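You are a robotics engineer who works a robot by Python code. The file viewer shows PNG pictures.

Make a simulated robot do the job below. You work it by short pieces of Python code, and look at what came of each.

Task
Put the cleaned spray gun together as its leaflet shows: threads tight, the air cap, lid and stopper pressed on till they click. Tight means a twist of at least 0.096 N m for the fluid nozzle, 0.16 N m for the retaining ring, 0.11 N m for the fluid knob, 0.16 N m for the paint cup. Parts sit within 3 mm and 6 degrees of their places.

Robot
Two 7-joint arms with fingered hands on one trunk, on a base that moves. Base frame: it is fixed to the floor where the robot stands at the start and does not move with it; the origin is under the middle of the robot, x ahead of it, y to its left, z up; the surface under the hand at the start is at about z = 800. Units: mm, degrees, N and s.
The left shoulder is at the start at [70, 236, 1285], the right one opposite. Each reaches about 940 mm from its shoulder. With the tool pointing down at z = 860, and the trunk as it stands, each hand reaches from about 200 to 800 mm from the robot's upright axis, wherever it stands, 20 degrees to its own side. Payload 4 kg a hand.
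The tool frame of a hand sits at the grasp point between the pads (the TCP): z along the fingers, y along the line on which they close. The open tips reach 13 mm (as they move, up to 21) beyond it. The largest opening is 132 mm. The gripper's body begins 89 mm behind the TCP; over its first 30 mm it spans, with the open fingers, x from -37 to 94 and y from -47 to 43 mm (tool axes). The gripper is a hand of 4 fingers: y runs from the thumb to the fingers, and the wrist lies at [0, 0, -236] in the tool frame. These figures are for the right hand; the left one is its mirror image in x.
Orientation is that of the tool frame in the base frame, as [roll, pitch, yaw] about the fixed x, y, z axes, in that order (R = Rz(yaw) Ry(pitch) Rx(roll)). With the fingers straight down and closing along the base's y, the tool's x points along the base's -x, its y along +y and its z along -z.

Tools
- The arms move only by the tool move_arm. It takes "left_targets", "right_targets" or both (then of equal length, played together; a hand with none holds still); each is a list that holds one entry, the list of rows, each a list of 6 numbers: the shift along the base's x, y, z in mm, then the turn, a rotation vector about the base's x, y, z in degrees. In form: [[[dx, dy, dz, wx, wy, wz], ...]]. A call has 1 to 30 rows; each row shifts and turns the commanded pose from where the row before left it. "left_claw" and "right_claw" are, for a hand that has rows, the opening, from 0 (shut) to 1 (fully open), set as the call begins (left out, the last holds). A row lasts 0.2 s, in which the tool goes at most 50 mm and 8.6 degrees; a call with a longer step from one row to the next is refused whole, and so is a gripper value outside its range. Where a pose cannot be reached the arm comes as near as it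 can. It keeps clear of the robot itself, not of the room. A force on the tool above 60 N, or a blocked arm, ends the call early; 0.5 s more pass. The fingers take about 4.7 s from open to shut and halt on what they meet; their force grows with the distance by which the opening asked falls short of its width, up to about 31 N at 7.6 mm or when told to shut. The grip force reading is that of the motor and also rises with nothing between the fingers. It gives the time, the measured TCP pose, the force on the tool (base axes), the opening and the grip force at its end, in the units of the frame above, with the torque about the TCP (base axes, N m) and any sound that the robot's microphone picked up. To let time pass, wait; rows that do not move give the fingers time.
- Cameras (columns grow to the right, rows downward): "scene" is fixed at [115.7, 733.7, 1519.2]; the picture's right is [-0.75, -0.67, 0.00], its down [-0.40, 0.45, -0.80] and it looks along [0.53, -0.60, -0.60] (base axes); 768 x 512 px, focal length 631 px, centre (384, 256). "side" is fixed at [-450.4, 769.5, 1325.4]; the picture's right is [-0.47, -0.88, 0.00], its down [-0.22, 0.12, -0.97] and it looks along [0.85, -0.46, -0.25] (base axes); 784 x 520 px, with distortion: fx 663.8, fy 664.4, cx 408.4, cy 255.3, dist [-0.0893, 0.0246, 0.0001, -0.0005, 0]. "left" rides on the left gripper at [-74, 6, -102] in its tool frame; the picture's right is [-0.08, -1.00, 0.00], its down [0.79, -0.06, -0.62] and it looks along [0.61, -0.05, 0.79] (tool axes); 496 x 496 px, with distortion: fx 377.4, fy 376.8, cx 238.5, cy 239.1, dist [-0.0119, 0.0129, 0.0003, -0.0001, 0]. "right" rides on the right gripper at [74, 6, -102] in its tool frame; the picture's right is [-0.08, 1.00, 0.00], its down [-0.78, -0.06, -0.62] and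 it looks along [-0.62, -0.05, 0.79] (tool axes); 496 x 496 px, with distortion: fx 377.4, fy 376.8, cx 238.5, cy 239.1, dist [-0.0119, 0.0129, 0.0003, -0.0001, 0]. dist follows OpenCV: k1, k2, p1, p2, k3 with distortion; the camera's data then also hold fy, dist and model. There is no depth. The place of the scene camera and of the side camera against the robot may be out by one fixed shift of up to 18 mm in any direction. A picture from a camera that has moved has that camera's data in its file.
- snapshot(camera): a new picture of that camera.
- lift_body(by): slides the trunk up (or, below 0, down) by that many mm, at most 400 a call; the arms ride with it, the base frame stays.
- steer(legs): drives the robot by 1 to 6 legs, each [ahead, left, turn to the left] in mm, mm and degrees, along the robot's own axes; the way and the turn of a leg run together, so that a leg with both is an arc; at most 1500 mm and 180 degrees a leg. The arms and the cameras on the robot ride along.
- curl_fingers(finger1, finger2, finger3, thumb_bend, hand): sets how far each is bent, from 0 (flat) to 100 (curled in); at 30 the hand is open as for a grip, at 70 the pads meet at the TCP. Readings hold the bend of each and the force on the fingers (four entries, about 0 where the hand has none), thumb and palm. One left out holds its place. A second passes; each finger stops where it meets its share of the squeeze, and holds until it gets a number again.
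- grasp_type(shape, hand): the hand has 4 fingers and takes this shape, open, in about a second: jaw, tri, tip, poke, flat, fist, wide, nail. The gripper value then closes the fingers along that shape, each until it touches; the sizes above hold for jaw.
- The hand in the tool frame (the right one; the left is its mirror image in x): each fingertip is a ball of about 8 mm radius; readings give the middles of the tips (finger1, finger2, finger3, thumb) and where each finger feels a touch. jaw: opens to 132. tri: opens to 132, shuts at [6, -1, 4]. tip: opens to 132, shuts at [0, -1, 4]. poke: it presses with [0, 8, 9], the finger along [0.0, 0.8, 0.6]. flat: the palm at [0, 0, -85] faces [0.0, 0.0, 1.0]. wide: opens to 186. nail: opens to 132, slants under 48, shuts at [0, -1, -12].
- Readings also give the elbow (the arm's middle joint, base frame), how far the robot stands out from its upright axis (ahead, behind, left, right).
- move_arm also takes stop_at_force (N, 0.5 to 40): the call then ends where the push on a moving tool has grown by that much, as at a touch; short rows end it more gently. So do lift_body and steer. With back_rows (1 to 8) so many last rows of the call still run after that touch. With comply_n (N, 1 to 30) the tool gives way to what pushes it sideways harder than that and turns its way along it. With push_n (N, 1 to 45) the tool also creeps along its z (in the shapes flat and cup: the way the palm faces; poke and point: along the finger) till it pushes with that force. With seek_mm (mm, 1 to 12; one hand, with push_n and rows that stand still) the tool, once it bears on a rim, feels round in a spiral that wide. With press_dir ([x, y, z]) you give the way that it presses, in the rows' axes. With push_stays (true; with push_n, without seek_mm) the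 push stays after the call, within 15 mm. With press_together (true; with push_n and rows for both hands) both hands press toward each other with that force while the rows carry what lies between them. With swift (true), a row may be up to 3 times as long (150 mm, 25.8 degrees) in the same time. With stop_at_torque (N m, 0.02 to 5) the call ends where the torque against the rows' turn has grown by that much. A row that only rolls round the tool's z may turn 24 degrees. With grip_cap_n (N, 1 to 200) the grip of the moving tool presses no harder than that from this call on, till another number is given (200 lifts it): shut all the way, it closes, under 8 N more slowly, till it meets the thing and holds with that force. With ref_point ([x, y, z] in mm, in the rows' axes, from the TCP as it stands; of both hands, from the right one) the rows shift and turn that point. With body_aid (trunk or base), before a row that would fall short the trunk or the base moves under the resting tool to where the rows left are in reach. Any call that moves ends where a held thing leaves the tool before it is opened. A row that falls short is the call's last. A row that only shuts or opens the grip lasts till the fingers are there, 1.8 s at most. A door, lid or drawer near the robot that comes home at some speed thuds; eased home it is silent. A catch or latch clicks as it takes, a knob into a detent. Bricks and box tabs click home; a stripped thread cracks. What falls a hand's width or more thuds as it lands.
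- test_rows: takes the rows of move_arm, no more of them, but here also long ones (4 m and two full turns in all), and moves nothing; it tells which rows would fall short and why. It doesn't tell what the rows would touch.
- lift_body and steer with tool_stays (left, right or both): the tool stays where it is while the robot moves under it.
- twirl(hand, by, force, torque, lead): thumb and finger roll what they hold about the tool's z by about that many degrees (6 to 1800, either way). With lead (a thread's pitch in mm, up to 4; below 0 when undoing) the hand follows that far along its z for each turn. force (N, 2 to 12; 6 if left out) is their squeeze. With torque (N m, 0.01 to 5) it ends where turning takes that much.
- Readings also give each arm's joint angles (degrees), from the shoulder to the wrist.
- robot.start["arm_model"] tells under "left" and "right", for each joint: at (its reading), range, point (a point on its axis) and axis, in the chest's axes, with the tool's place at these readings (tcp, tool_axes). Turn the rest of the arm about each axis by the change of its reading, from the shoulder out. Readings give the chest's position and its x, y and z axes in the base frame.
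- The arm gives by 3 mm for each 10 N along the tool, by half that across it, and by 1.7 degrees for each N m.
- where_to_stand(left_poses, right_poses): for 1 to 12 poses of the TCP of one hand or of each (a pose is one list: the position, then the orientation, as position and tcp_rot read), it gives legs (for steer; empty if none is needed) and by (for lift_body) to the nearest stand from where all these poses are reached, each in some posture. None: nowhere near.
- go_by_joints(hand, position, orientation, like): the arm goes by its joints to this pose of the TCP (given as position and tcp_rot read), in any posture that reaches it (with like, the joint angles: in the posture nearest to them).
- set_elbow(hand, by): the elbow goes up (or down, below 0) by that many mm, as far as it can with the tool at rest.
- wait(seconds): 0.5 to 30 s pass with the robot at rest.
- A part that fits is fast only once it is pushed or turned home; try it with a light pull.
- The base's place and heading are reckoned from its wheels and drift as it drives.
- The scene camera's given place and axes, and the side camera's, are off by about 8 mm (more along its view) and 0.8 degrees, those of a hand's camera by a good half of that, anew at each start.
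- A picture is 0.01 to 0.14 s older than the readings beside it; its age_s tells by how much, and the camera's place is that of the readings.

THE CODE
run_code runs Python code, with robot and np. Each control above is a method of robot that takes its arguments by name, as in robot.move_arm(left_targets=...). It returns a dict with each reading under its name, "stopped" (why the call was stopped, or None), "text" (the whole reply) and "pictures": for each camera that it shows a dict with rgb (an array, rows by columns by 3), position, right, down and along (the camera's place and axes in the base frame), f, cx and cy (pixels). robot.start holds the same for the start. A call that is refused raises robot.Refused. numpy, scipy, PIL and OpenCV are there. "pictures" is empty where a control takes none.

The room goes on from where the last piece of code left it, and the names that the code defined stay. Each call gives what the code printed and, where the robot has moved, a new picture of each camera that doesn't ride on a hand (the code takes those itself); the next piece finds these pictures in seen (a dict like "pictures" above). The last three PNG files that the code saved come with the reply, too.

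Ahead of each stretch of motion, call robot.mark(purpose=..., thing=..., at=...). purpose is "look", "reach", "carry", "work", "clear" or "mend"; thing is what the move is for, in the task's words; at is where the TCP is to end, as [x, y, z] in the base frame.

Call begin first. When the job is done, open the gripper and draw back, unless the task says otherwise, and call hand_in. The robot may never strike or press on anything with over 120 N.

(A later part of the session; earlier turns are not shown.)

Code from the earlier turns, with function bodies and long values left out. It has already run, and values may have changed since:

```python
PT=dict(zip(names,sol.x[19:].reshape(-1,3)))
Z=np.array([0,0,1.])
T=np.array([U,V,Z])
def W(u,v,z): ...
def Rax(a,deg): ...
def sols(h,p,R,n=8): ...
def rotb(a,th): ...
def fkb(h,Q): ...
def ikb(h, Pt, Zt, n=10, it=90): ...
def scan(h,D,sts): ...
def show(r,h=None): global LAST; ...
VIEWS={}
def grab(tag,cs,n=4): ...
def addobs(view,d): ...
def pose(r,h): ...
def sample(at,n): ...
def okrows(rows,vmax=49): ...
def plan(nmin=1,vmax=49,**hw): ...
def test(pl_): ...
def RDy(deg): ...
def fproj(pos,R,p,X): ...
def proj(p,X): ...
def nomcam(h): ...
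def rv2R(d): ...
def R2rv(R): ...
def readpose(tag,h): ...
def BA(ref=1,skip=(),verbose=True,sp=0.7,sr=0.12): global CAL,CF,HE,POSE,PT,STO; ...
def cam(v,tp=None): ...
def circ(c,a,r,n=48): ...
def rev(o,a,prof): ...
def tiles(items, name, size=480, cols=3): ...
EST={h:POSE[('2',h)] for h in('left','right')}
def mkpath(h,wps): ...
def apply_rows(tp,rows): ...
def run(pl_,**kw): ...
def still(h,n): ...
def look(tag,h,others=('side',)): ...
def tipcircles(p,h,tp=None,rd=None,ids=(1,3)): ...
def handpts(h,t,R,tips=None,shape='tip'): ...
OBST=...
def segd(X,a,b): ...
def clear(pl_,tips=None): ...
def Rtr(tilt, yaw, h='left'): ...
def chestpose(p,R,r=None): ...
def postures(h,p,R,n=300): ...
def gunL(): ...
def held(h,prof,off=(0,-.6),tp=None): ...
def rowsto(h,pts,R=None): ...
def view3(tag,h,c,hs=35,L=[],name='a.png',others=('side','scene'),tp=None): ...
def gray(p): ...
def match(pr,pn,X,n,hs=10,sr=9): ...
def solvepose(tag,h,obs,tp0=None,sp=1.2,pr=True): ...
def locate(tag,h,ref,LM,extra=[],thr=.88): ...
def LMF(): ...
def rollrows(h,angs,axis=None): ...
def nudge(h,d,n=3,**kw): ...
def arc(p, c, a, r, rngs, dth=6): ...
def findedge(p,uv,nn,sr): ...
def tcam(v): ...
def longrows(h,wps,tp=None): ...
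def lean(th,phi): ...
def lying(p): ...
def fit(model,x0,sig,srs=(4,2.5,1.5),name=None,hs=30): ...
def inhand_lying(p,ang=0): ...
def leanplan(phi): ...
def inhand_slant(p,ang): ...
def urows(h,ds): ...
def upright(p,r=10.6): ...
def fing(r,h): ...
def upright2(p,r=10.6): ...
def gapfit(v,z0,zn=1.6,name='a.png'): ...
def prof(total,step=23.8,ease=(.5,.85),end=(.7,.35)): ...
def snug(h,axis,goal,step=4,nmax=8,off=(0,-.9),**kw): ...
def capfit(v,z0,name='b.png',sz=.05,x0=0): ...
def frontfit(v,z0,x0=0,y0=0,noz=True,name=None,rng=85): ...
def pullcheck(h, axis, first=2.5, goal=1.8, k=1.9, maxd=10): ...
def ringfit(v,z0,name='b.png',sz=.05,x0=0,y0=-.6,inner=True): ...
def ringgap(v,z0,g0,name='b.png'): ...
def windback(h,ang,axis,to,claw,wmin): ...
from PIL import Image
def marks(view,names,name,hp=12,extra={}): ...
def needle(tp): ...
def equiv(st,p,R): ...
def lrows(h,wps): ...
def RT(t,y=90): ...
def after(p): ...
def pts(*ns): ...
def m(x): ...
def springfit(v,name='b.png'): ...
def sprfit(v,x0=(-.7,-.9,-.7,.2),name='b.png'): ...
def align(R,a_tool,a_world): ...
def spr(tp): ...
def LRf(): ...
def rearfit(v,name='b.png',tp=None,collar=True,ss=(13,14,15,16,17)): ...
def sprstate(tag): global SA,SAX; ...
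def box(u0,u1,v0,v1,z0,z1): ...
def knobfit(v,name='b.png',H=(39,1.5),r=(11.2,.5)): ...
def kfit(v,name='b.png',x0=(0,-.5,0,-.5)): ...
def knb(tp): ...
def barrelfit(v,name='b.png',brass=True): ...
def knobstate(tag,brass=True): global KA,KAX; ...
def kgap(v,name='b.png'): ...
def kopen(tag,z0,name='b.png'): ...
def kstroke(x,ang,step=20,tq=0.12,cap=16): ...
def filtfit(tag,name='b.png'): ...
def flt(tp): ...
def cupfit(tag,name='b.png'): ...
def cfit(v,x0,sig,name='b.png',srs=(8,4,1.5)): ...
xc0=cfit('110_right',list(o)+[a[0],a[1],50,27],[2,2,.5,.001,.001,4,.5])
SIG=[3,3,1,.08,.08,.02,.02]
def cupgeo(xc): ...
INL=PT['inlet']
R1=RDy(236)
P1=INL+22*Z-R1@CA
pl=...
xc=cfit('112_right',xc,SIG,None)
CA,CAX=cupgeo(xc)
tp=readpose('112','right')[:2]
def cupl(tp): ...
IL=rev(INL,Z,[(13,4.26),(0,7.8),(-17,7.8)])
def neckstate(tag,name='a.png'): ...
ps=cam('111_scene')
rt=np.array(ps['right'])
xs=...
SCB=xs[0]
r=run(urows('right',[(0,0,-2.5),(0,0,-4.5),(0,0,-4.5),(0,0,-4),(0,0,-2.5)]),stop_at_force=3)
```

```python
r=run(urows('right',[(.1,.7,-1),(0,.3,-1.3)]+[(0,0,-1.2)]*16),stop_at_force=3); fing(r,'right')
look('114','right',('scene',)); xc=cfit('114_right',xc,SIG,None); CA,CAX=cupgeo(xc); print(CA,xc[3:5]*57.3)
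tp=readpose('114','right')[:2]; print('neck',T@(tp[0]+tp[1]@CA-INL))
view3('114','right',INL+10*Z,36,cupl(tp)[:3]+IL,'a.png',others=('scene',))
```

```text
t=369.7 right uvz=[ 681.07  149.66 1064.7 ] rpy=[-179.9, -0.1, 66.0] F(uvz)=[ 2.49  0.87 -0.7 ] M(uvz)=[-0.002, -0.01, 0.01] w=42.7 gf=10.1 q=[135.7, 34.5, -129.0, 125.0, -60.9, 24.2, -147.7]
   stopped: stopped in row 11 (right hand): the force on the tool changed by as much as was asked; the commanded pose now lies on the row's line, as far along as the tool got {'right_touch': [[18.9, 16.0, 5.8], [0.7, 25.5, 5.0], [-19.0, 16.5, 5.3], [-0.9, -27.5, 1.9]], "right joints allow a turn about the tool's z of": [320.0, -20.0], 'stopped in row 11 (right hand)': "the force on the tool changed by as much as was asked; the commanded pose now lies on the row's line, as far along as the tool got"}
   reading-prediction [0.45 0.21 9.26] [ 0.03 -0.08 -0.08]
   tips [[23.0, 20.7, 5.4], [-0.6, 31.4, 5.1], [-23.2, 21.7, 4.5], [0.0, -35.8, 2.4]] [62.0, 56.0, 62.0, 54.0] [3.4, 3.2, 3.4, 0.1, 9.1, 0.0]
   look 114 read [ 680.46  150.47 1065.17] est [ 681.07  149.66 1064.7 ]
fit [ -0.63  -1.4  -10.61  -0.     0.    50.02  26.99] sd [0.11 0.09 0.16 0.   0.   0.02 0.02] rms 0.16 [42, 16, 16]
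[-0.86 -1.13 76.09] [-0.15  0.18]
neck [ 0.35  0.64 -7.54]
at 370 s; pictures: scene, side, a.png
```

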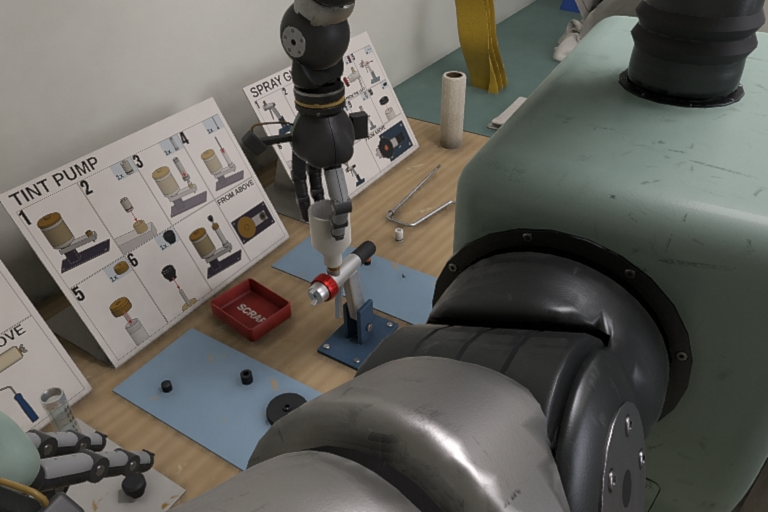

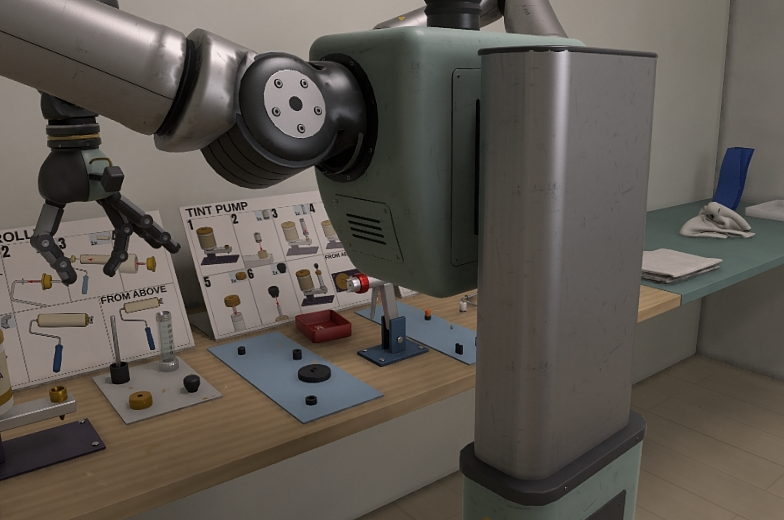

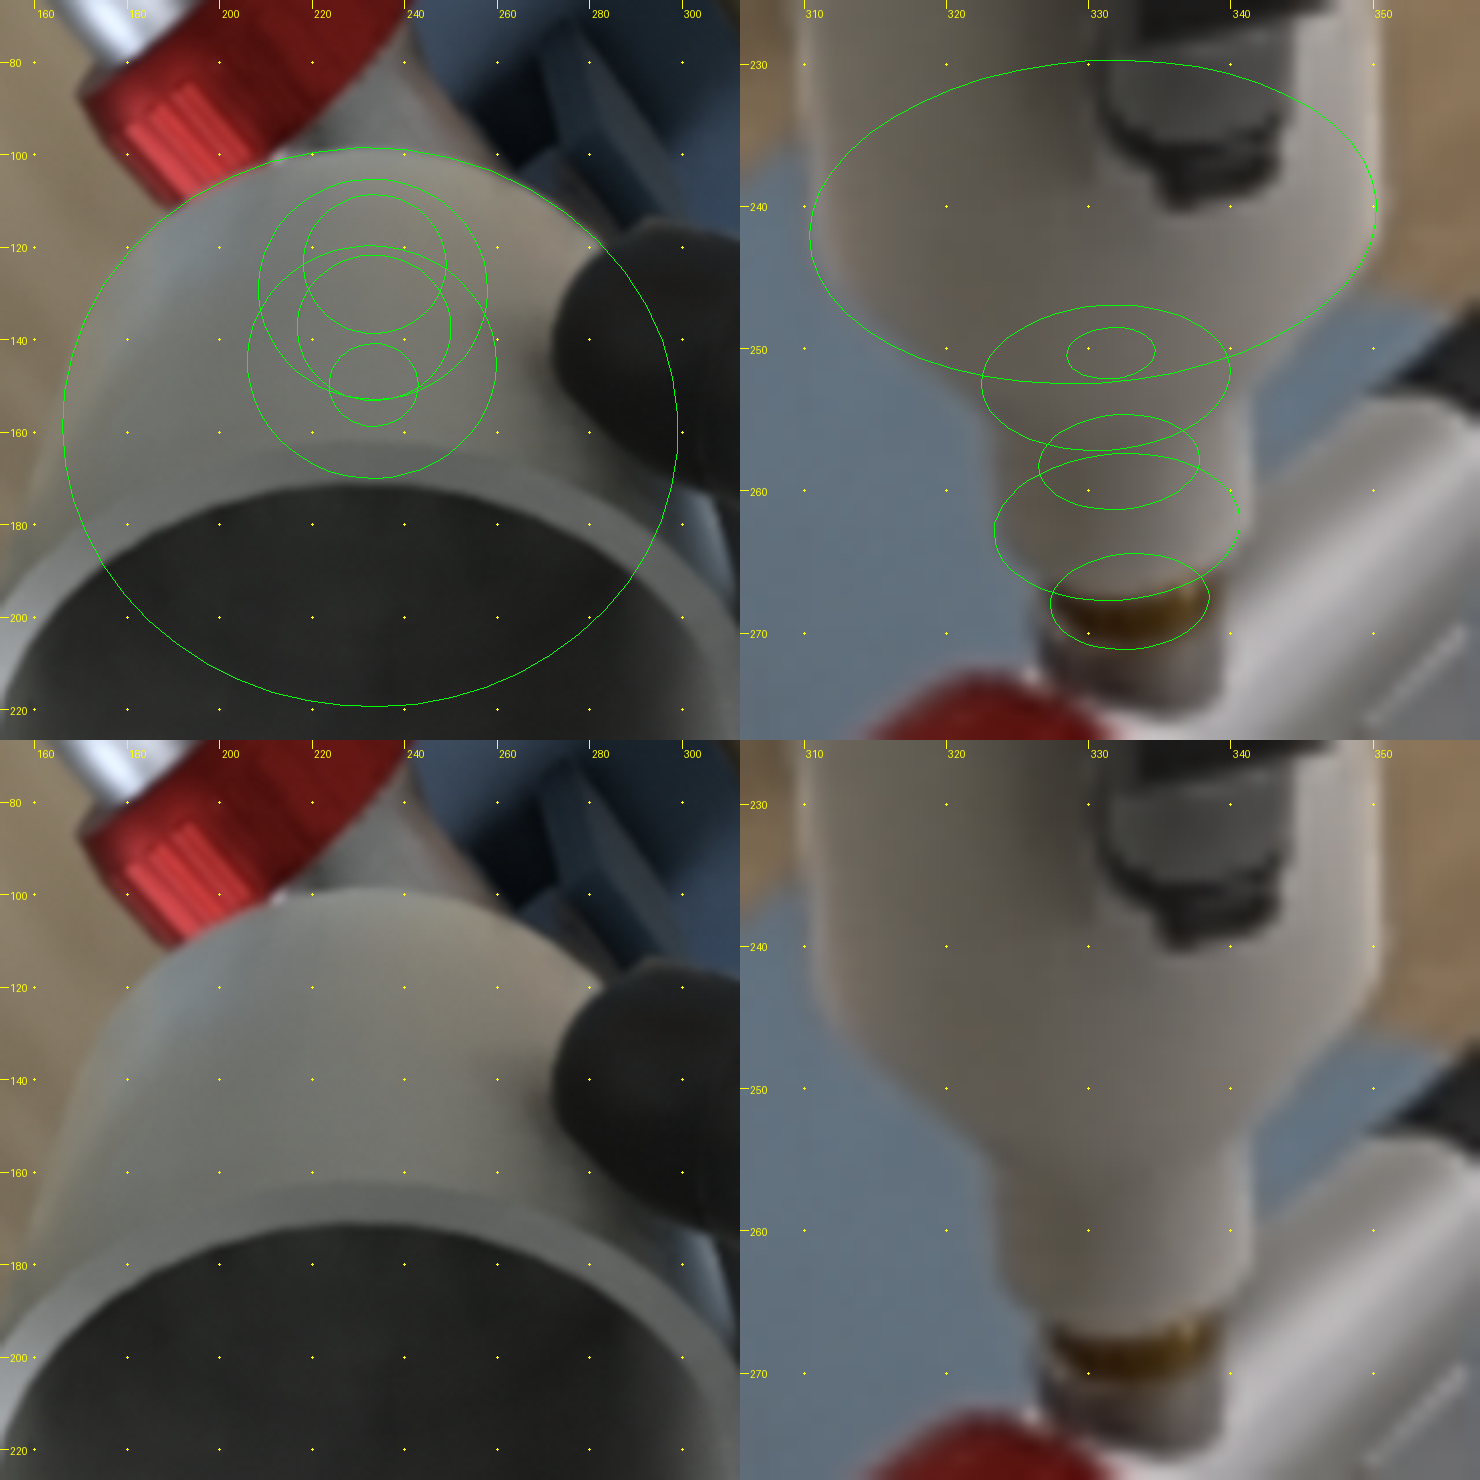

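```python
def cuph(tag,z0,name='a.png'):
    ps=cam(tag+'_scene'); i0=T@INL
    x=fit(lambda x:[(ps,W(i0[0],i0[1],i0[2]+x[0]),Z,12.2,[(-70,70)])],[z0],[4],srs=(2.5,1.5,1))
    tiles([(ps,INL+25*Z,58,rev(INL+x[0]*Z,Z,[(0,12.2),(86.7,27)])),(ps,INL-5*Z,25,[])],name,size=740,cols=2)
    print('   neck end against inlet top',x[0].round(1)); return x[0]
cuph('114',-7,'c.png')
r=run(urows('right',[(.5,.1,0)]+[(0,0,0)]*5),push_n=3,press_dir=[0,0,-1])
look('115','right',('scene',)); h=cuph('115',readpose('115','right')[0][2]-76.1-996.6+.7,'b.png')
pl=rollrows('right',prof(308,step=20),-Z); test(pl)
r=run(pl,push_n=3,press_dir=[0,0,-1],stop_at_torque=0.17,ref_point=list(EST['right'][1]@np.array([-.8,-1.4,0])))
look('116','right',('scene',)); fing(r,'right'); h=cuph('116',h-1.3)
```

```text
fit [-7.35] sd [0.46] rms 0.2 [23]
   neck end against inlet top -7.4
t=371.1 right uvz=[ 681.26  149.62 1064.5 ] rpy=[-179.9, 0.0, 66.0] F(uvz)=[1.39 0.97 1.9 ] M(uvz)=[-0.076, -0.027, 0.01] w=42.4 gf=10.0 q=[135.6, 34.4, -129.0, 124.8, -60.9, 24.3, -147.8]
   stopped: None {'left_mean force': [-0.01, -0.02, -0.12], 'right_mean force': [-0.24, 1.49, 2.9], 'right_touch': [[19.4, 16.5, 4.9], [-0.3, 25.0, 4.9], [-19.0, 17.6, 5.1], [-1.6, -29.0, 3.0]], "right joints allow a turn about the tool's z of": [320.0, -20.0]}
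   reading-prediction [-0.3  -0.14 -0.2 ] [-0.08  0.06  0.  ]
   look 115 read [ 680.66  150.38 1064.96] est [ 681.26  149.62 1064.5 ]
fit [-7.36] sd [0.45] rms 0.2 [23]
   neck end against inlet top -7.4
rows 17 every row is in reach
right fingertips at the last pose, as now bent (base frame): [[650.0, 297.0, 1058.0], [671.0, 283.0, 1058.0], [673.0, 258.0, 1058.0], [612.0, 251.0, 1061.0]]
t=375.0 right uvz=[ 679.07  150.42 1063.8 ] rpy=[179.9, -0.1, 117.6] F(uvz)=[-1.07  2.53  0.9 ] M(uvz)=[0.02, -0.004, 0.05] w=41.6 gf=9.5 q=[113.9, 41.7, -101.0, 122.9, -84.5, 17.5, 157.0]
   stopped: None {'right_touch': [[19.1, 15.9, 5.9], [-0.3, 26.2, 5.2], [-18.7, 17.9, 5.7], [-0.7, -28.2, 3.3]], "right joints allow a turn about the tool's z of": [10.0, -330.0]}
   reading-prediction [-2.19  0.8  -0.7 ] [ 0.16 -0.16 -0.4 ]
   look 116 read [ 679.    151.05 1064.08] est [ 679.07  150.42 1063.8 ]
   tips [[24.0, 21.5, 6.5], [-0.6, 31.4, 5.1], [-23.1, 22.0, 5.8], [0.0, -35.8, 2.4]] [62.0, 55.0, 61.0, 54.0] [3.7, 3.0, 3.1, 0.0, 9.6, 0.0]
fit [-8.51] sd [0.45] rms 0.18 [23]
   neck end against inlet top -8.5
at 375 s; pictures: scene, side, c.png, b.png, a.png
```

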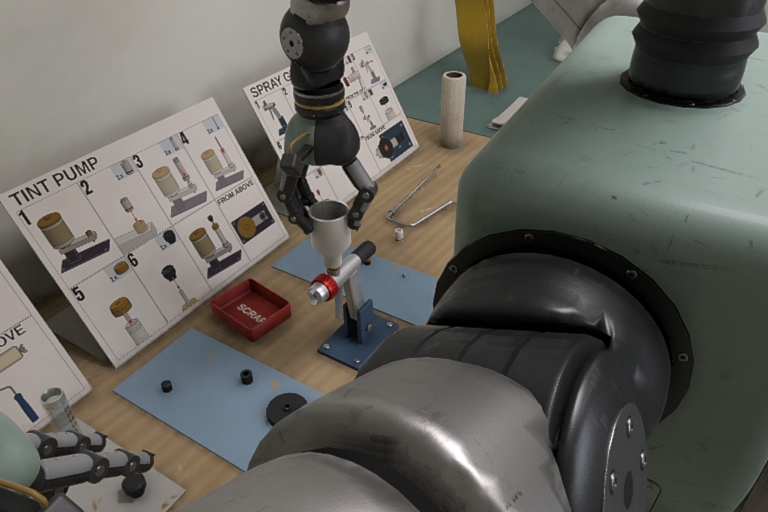

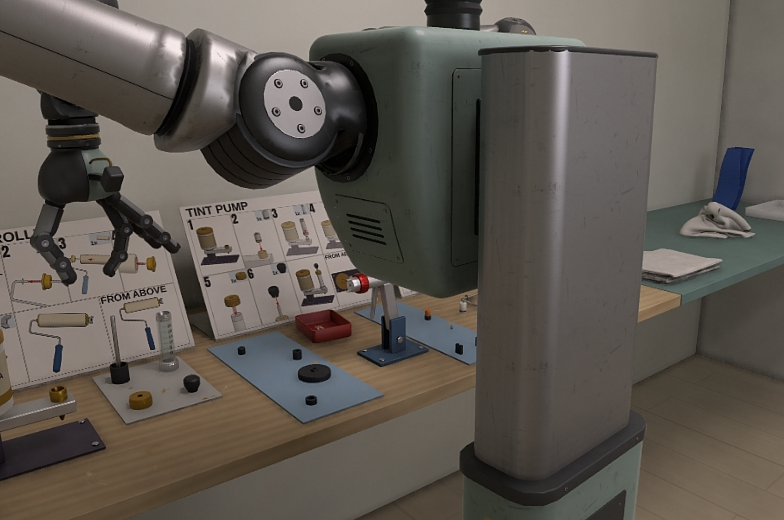

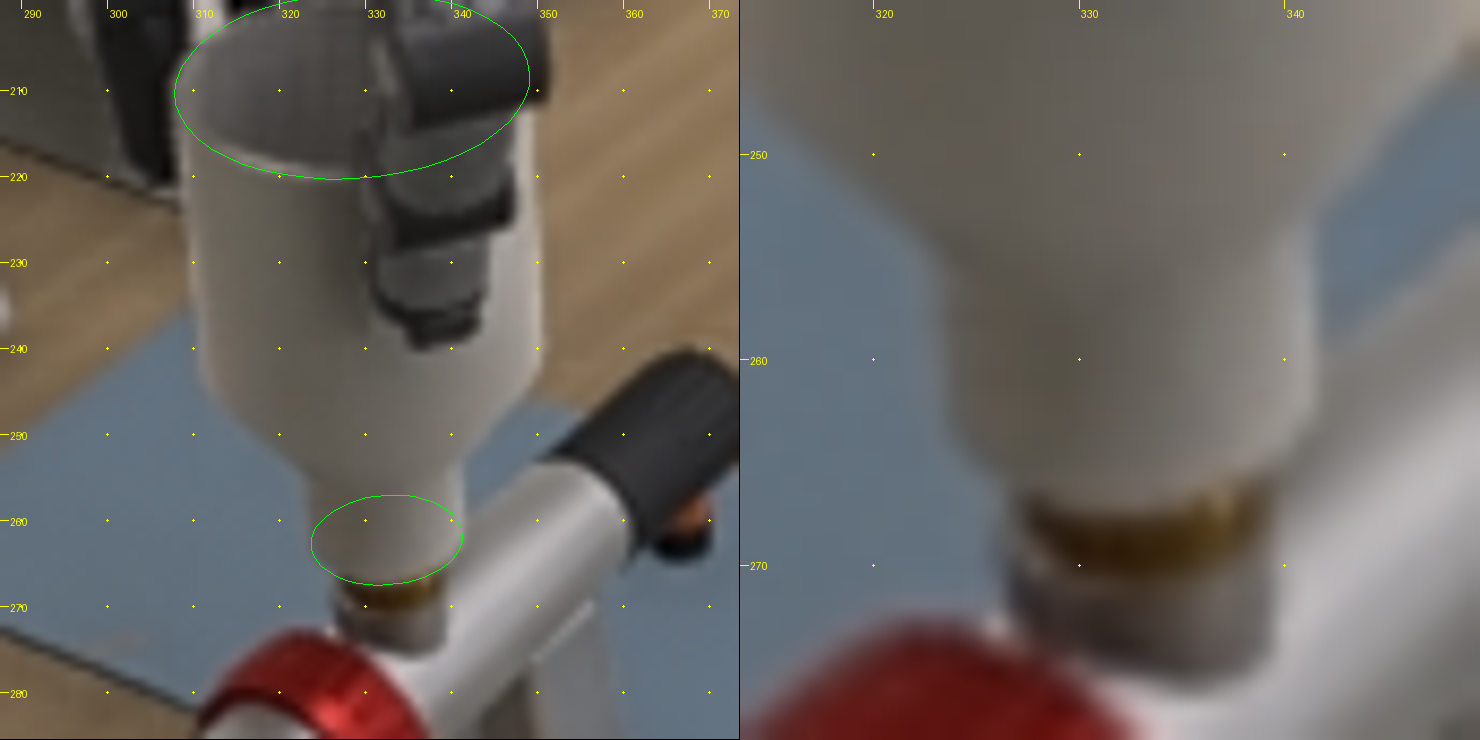

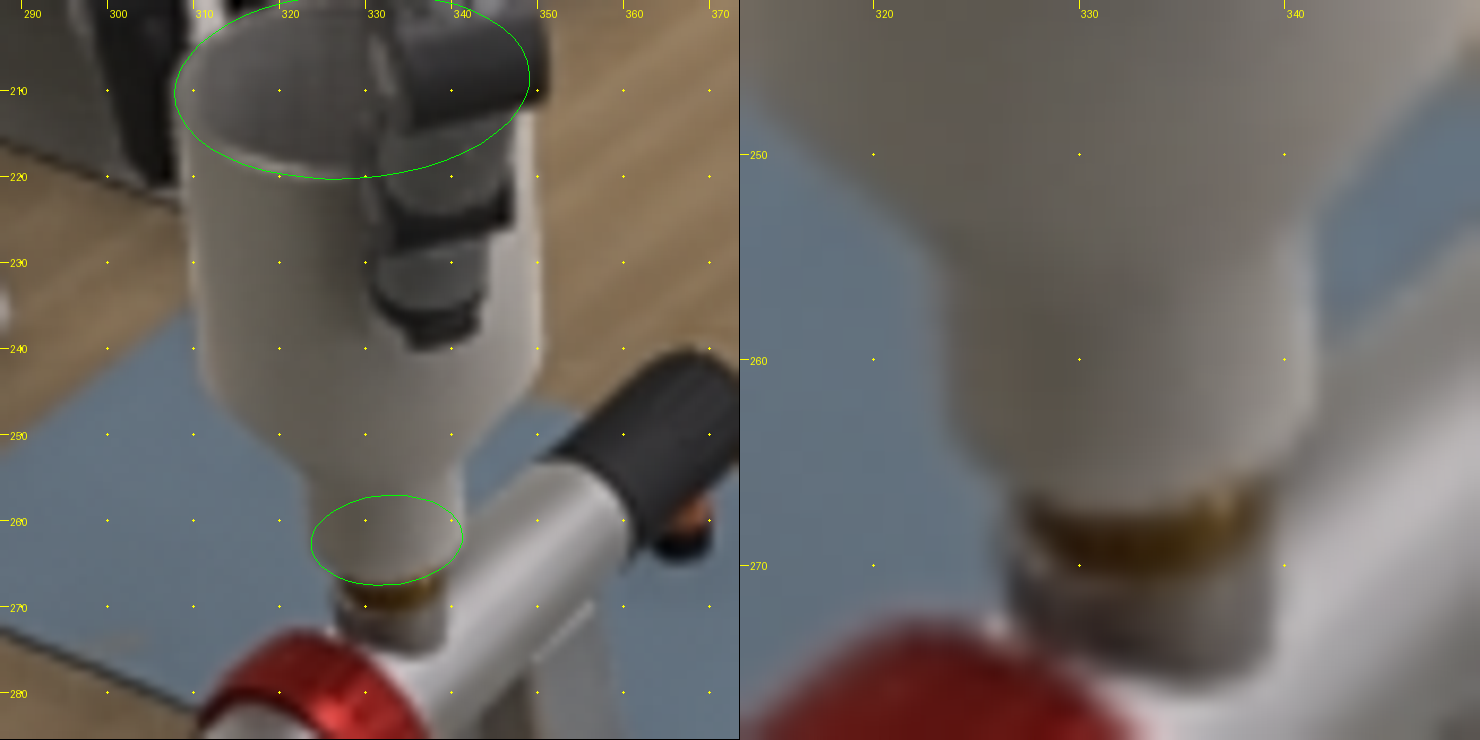

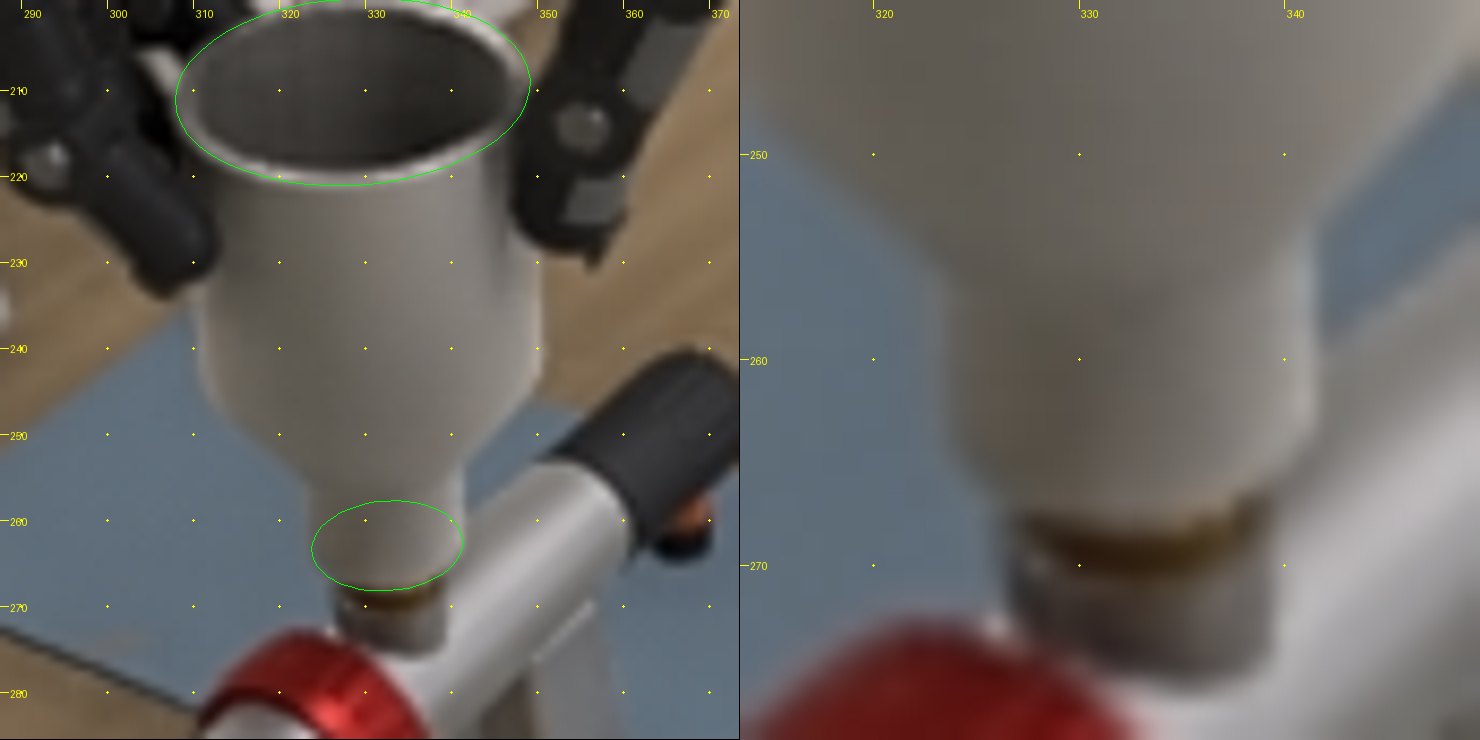

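```python
robot.mark(purpose='work',thing='paint cup',at=list(map(float,W(680.5,150.3,1062))))
r=windback('right',310,-Z,W(680.3,150.6,1064.5),0.5,62)
look('117','right',('scene',)); h=cuph('117',h)
xc=cfit('117_right',xc,[3,3,3,.08,.08,.02,.02],srs=(10,4,1.5)); print(xc[3:5]*57.3)
```

```text
t=376.8 right uvz=[ 679.82  150.09 1063.6 ] rpy=[-179.8, 0.0, 118.0] F(uvz)=[-0.13 -0.18 -0.2 ] M(uvz)=[-0.012, -0.008, 0.02] w=66.8 gf=0.0 q=[115.0, 41.4, -102.3, 122.9, -83.6, 17.9, 156.8]
   stopped: None {'left_mean force': [0.11, 0.14, 0.09], 'right_mean force': [-0.34, 1.09, 0.61], "right joints allow a turn about the tool's z of": [10.0, -330.0]}
   reading-prediction [ 0.75 -0.34 -0.2 ] [-0.19  0.26  0.4 ]
every row is in reach
right fingertips at the last pose, as now bent (base frame): [[691.0, 275.0, 1058.0], [682.0, 253.0, 1057.0], [673.0, 232.0, 1058.0], [604.0, 285.0, 1059.0]]
t=380.2 right uvz=[ 680.69  149.83 1062.1 ] rpy=[179.9, 0.0, 68.2] F(uvz)=[ 0.29 -0.66  0.4 ] M(uvz)=[0.002, 0.01, 0.01] w=66.1 gf=0.2 q=[134.2, 34.7, -127.8, 124.6, -62.1, 23.3, -150.2]
   stopped: None {"right joints allow a turn about the tool's z of": [320.0, -20.0]}
   reading-prediction [ 0.39 -0.77 -2.4 ] [-0.12 -0.1   0.4 ]
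   look 117 read [ 681.34  149.97 1061.71] est [ 680.44  150.33 1063.66]
fit [-8.53] sd [0.46] rms 0.17 [22]
   neck end against inlet top -8.5
fit [-3.22 -2.88 -8.99  0.01  0.   50.02 26.99] sd [0.17 0.16 0.26 0.   0.01 0.02 0.02] rms 0.37 [22, 16, 17]
[0.8  0.03]
at 380 s; pictures: scene, side, a.png, b.png
```

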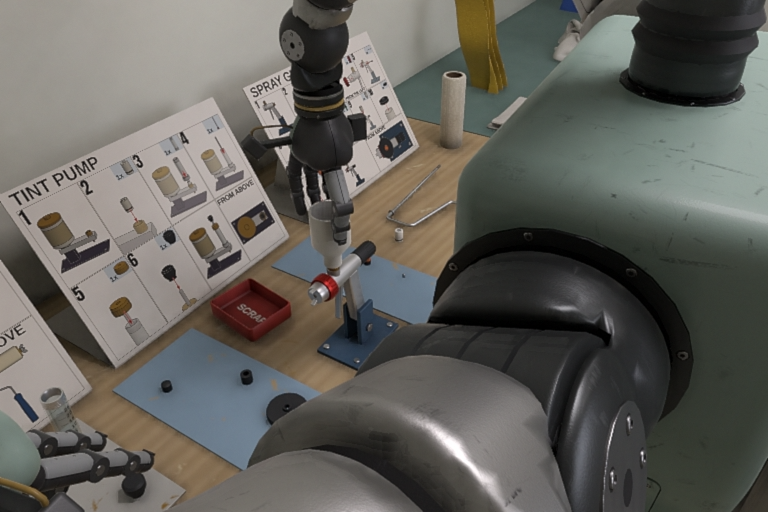

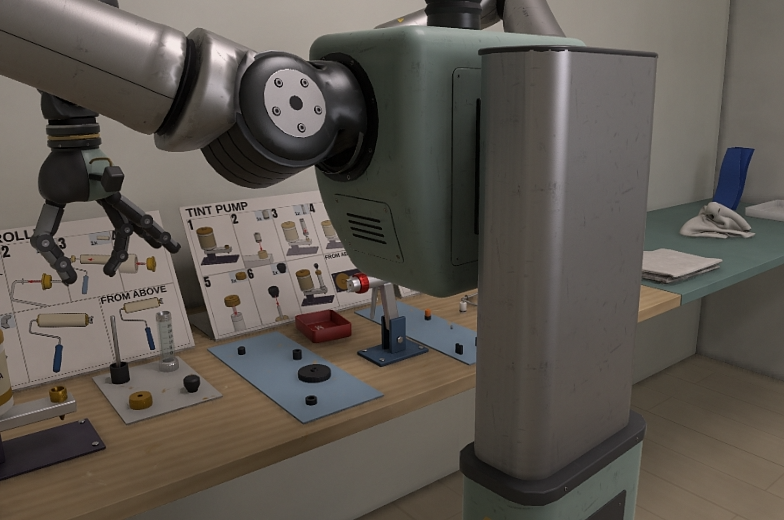

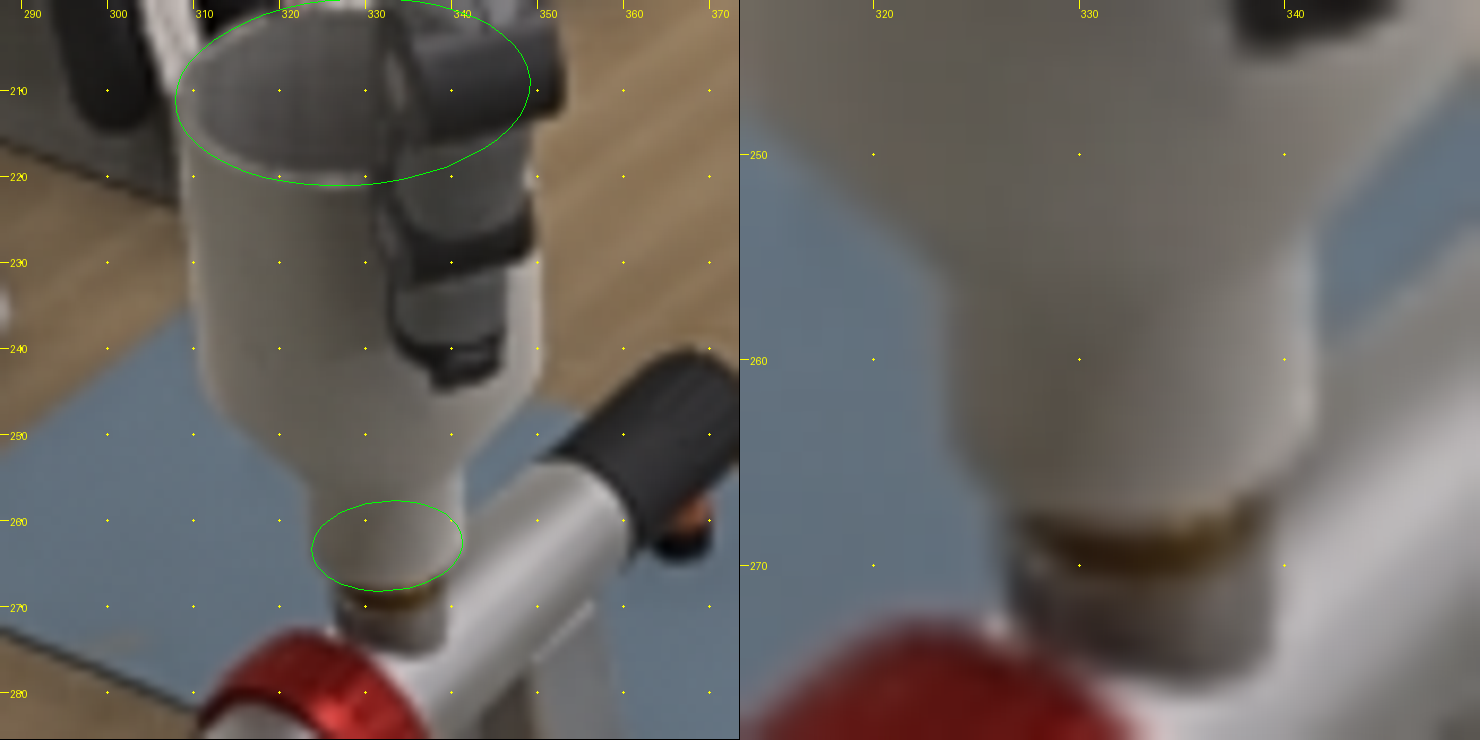

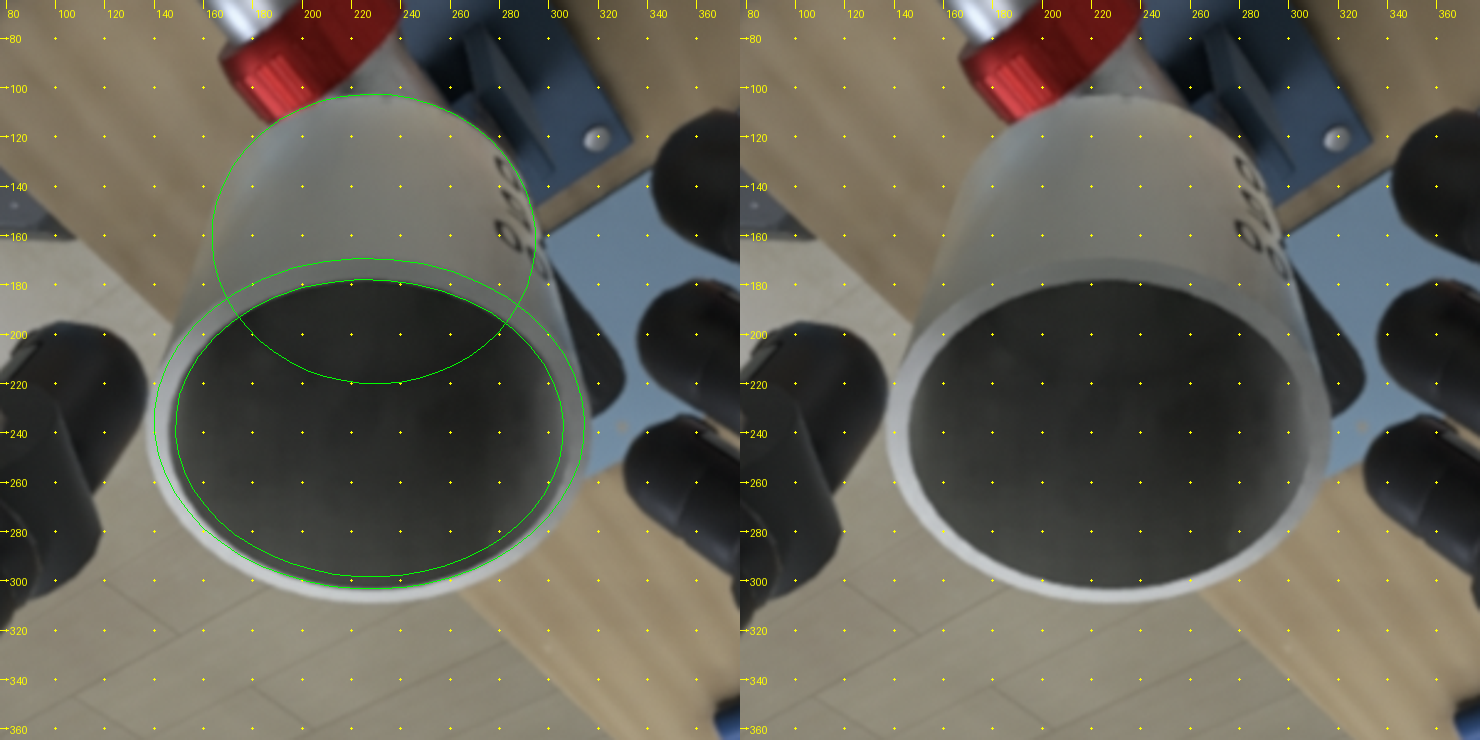

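```python
def copen(tag,h,name='b.png'):
    p=tcam(tag+'_right'); t,R=readpose(tag,'right')[:2]; o=R.T@(INL+(h+86.7)*Z-t); ax=R.T@-Z
    x=fit(lambda x:[(p,np.array(x),ax,24.35,[(0,354)])],o,[3,3,2],srs=(6,3,1.5),name=name,hs=45); print('  expected',o); return x
def cstroke(x,ang,step=20,tq=0.17,cap=10):
    d=T@(EST['right'][1]@np.array([(x[0]+.4)*.7,(x[1]+1.2)*.7,0])); d[2]=0
    r=nudge('right',tuple(d),n=5,right_claw=0,grip_cap_n=cap)
    if sum(a is not None for a in r.get('right_touch',[]))<4: r=run(still('right',3))
    fing(r,'right'); assert 36<r['right_gripper_width']<54
    pl=rollrows('right',prof(ang,step=step),-Z); tx=robot.test_rows(**pl)['text']; assert tx.startswith('every'),tx
    return run(pl,push_n=2,press_dir=[0,0,-1],stop_at_torque=tq,ref_point=list(EST['right'][1]@np.array([-.6,-1.4,0])))
x=copen('117',h)
r=cstroke(x,308)
look('118','right',('scene',)); h=cuph('118',h-1.2)
```

```text
fit [ -1.64  -2.68 -12.43] sd [0.14 0.07 0.18] rms 0.16 [58]
  expected [ -1.44  -2.18 -13.09]
t=382.6 right uvz=[ 679.19  150.51 1061.3 ] rpy=[179.8, -0.1, 67.9] F(uvz)=[-0.8  -2.19  0.5 ] M(uvz)=[0.004, -0.092, 0.03] w=43.0 gf=10.0 q=[134.9, 34.2, -128.6, 125.0, -61.1, 23.4, -149.3]
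   stopped: None {'left_mean force': [-0.16, 0.06, 0.16], 'right_mean force': [0.42, -0.67, 0.07], 'right_touch': [[19.5, 16.9, 4.9], [-0.7, 24.6, 5.3], [-18.2, 19.0, 4.7], [1.1, -26.8, 2.1]], "right joints allow a turn about the tool's z of": [320.0, -20.0]}
   reading-prediction [ 0.09  0.36 -2.36] [-0.03 -0.19 -0.1 ]
   meanF uvz [ 0.29 -0.73  0.07]
   tips [[22.8, 22.5, 5.4], [-0.4, 31.4, 4.8], [-23.7, 22.7, 4.9], [-0.6, -34.5, 3.5]] [62.0, 56.0, 61.0, 55.0] [2.8, 3.0, 3.3, 0.1, 8.3, 0.0]
t=386.6 right uvz=[ 679.6   151.65 1059.9 ] rpy=[-179.8, 0.1, 119.9] F(uvz)=[ 1.98 -1.98  2.  ] M(uvz)=[0.024, -0.035, 0.09] w=42.1 gf=10.1 q=[113.2, 41.3, -100.8, 122.7, -84.7, 17.1, 154.9]
   stopped: None {'right_touch': [[18.7, 16.1, 5.0], [-1.3, 24.5, 5.5], [-17.9, 18.2, 5.0], [0.4, -27.6, 3.3]], "right joints allow a turn about the tool's z of": [10.0, -330.0]}
   reading-prediction [ 0.49  1.47 -3.52] [-0.26  0.24 -0.05]
   look 118 read [ 679.41  150.31 1060.87] est [ 679.6   151.65 1059.9 ]
fit [-9.58] sd [0.43] rms 0.15 [23]
   neck end against inlet top -9.6
at 387 s; pictures: scene, side, b.png, a.png
```

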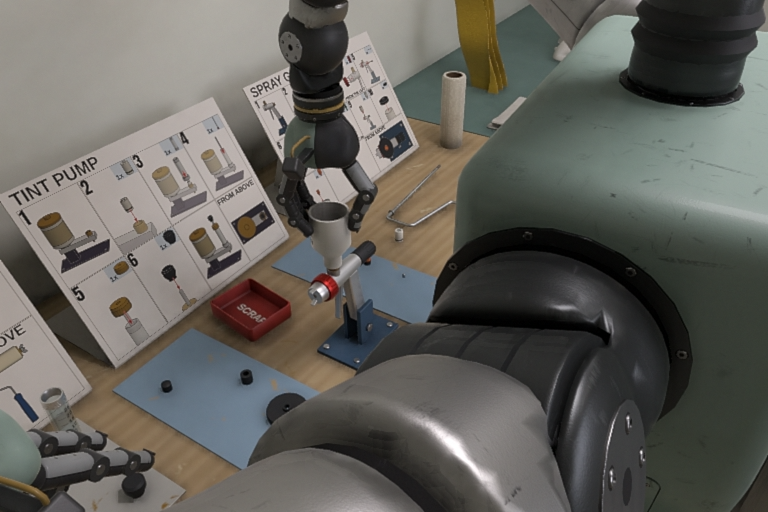

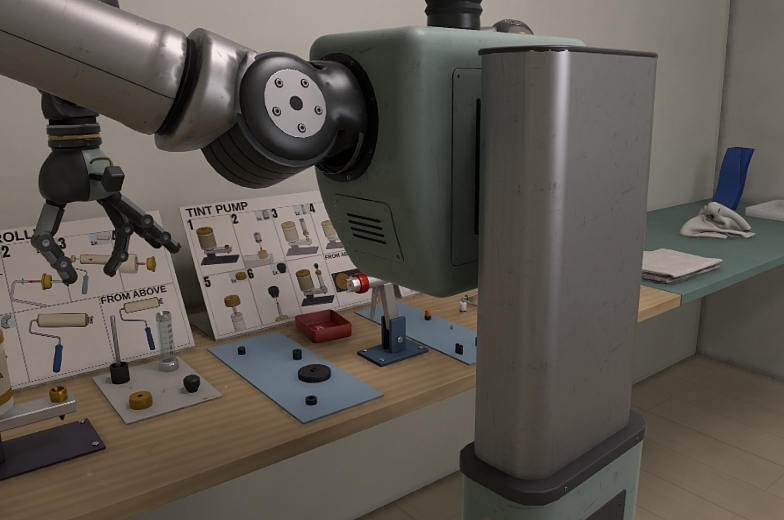

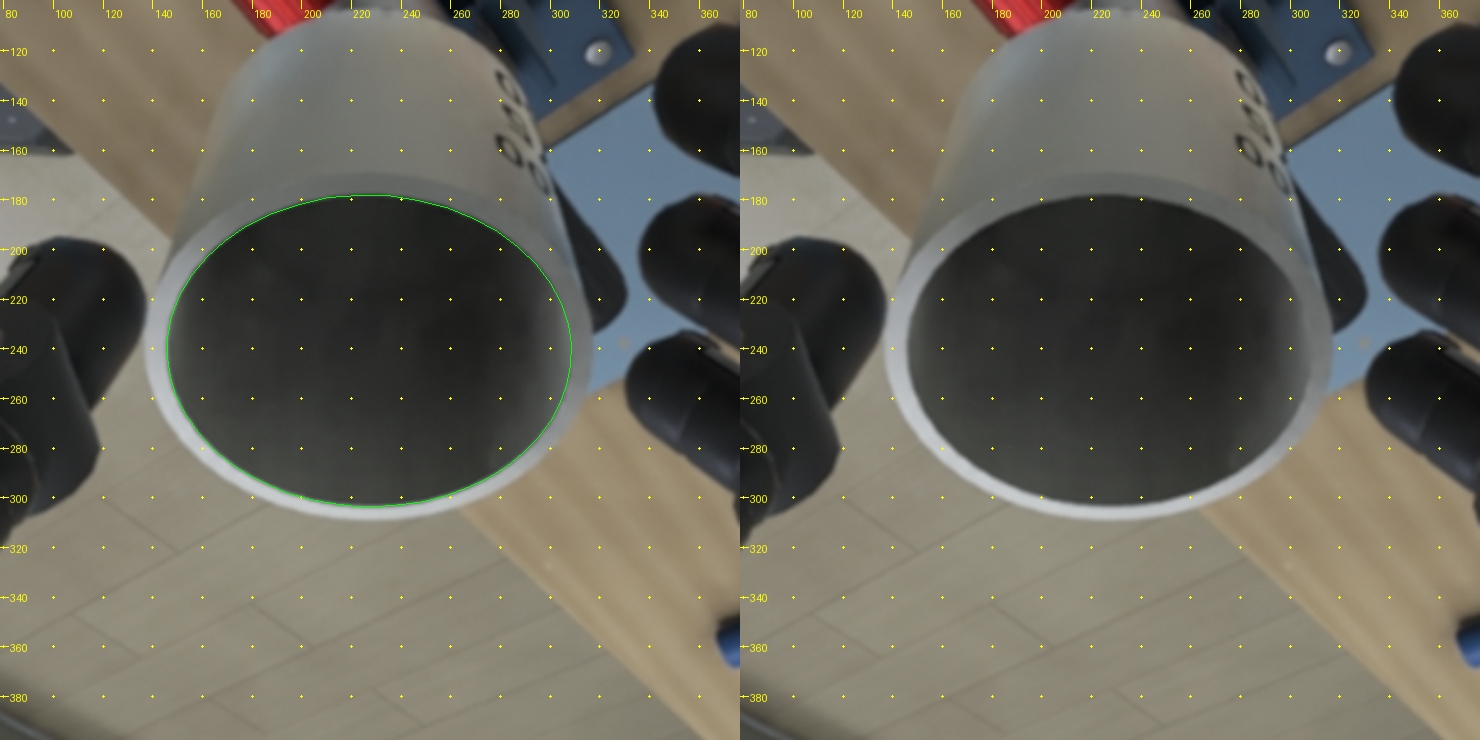

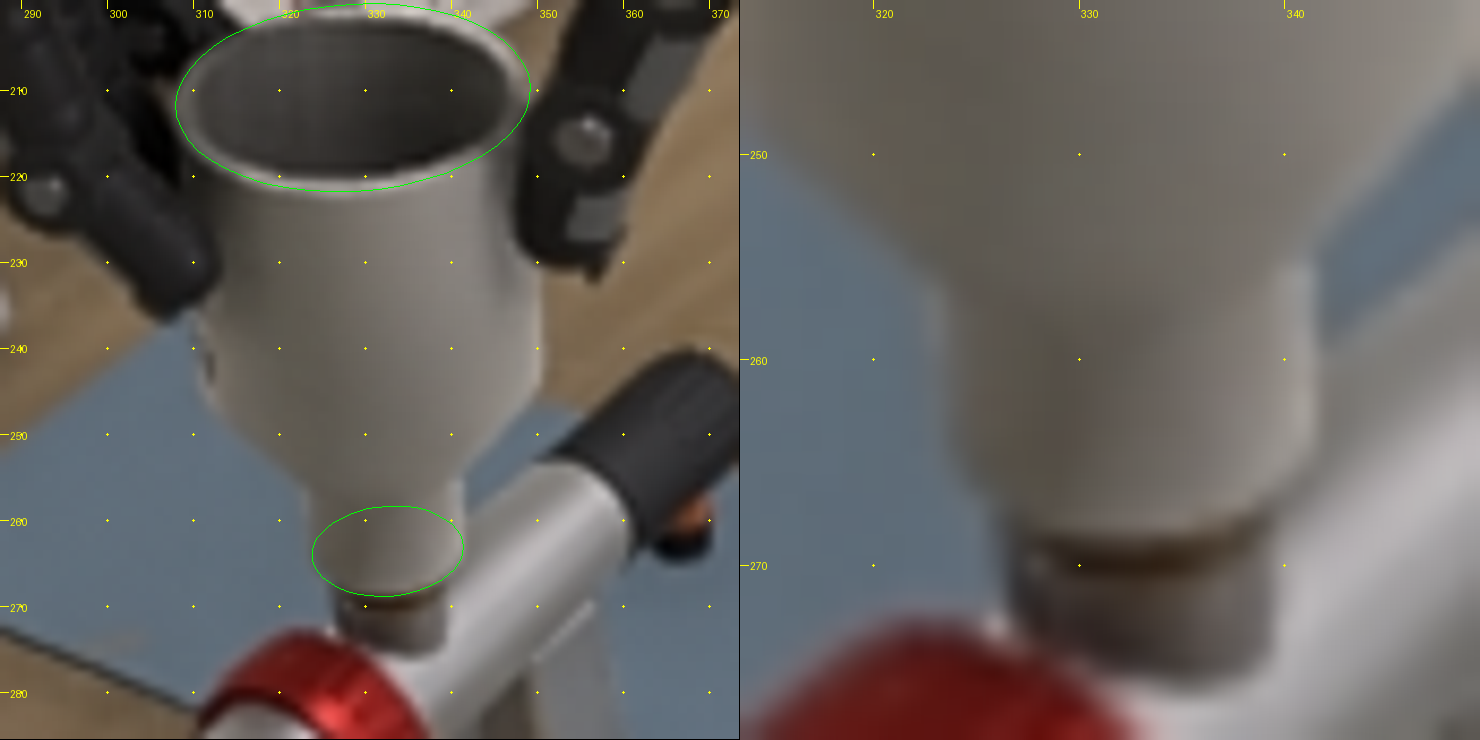

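```python
NT=119
def ccycle(step=17):
    global NT,h
    robot.mark(purpose='work',thing='paint cup',at=list(map(float,W(679.6,150.5,EST['right'][0][2]-1))))
    r=windback('right',308,-Z,EST['right'][0]+W(.5,-.3,1.0),0.5,62)
    look(str(NT),'right',()); x=copen(str(NT),h,None); NT+=1
    assert abs(x[0]+.4)<3 and abs(x[1]+1.2)<3 and -18<x[2]<-6
    r=cstroke(x,308,step=step)
    look(str(NT),'right',('scene',)); h=cuph(str(NT),h-1.0); NT+=1
    return r
for i in range(2):
    r=ccycle()
    if r['stopped'] or r.get('heard'): break
```

```text
t=388.4 right uvz=[ 679.69  152.75 1060.3 ] rpy=[-179.8, 0.1, 120.1] F(uvz)=[-0.55  0.91  0.2 ] M(uvz)=[0.025, 0.026, -0.03] w=66.7 gf=0.0 q=[113.2, 41.1, -100.9, 122.6, -84.6, 17.1, 154.8]
   stopped: None {'left_mean force': [0.14, -0.01, -0.19], 'right_mean force': [0.84, -0.95, 0.83], "right joints allow a turn about the tool's z of": [10.0, -330.0]}
   reading-prediction [0.1 1.1 0.4] [-0.   0.   0.2]
every row is in reach
right fingertips at the last pose, as now bent (base frame): [[688.0, 276.0, 1056.0], [680.0, 254.0, 1056.0], [671.0, 233.0, 1056.0], [602.0, 286.0, 1058.0]]
t=391.9 right uvz=[ 679.71  152.85 1061.7 ] rpy=[-179.7, 0.1, 68.3] F(uvz)=[-0.56  0.3   0.4 ] M(uvz)=[0.023, 0.016, -0.03] w=66.6 gf=0.1 q=[133.0, 34.8, -126.2, 124.4, -63.2, 23.4, -150.2]
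   stopped: None {"right joints allow a turn about the tool's z of": [320.0, -20.0]}
   reading-prediction [-0.39  1.5   0.8 ] [0.05 0.08 0.3 ]
   look 119 read [ 679.28  152.79 1060.84] est [ 679.96  151.88 1061.18]
fit [ -3.41   0.28 -11.89] sd [0.14 0.07 0.18] rms 0.16 [59]
  expected [ -2.78   0.99 -12.9 ]
Traceback (most recent call last):
  File "code147", line 12, in <module>
    r=ccycle()
  File "code147", line 7, in ccycle
    assert abs(x[0]+.4)<3 and abs(x[1]+1.2)<3 and -18<x[2]<-6
           ^^^^^^^^^^^^^^^^^^^^^^^^^^^^^^^^^^^^^^^^^^^^^^^^^^
AssertionError
at 392 s; pictures: scene, side
```

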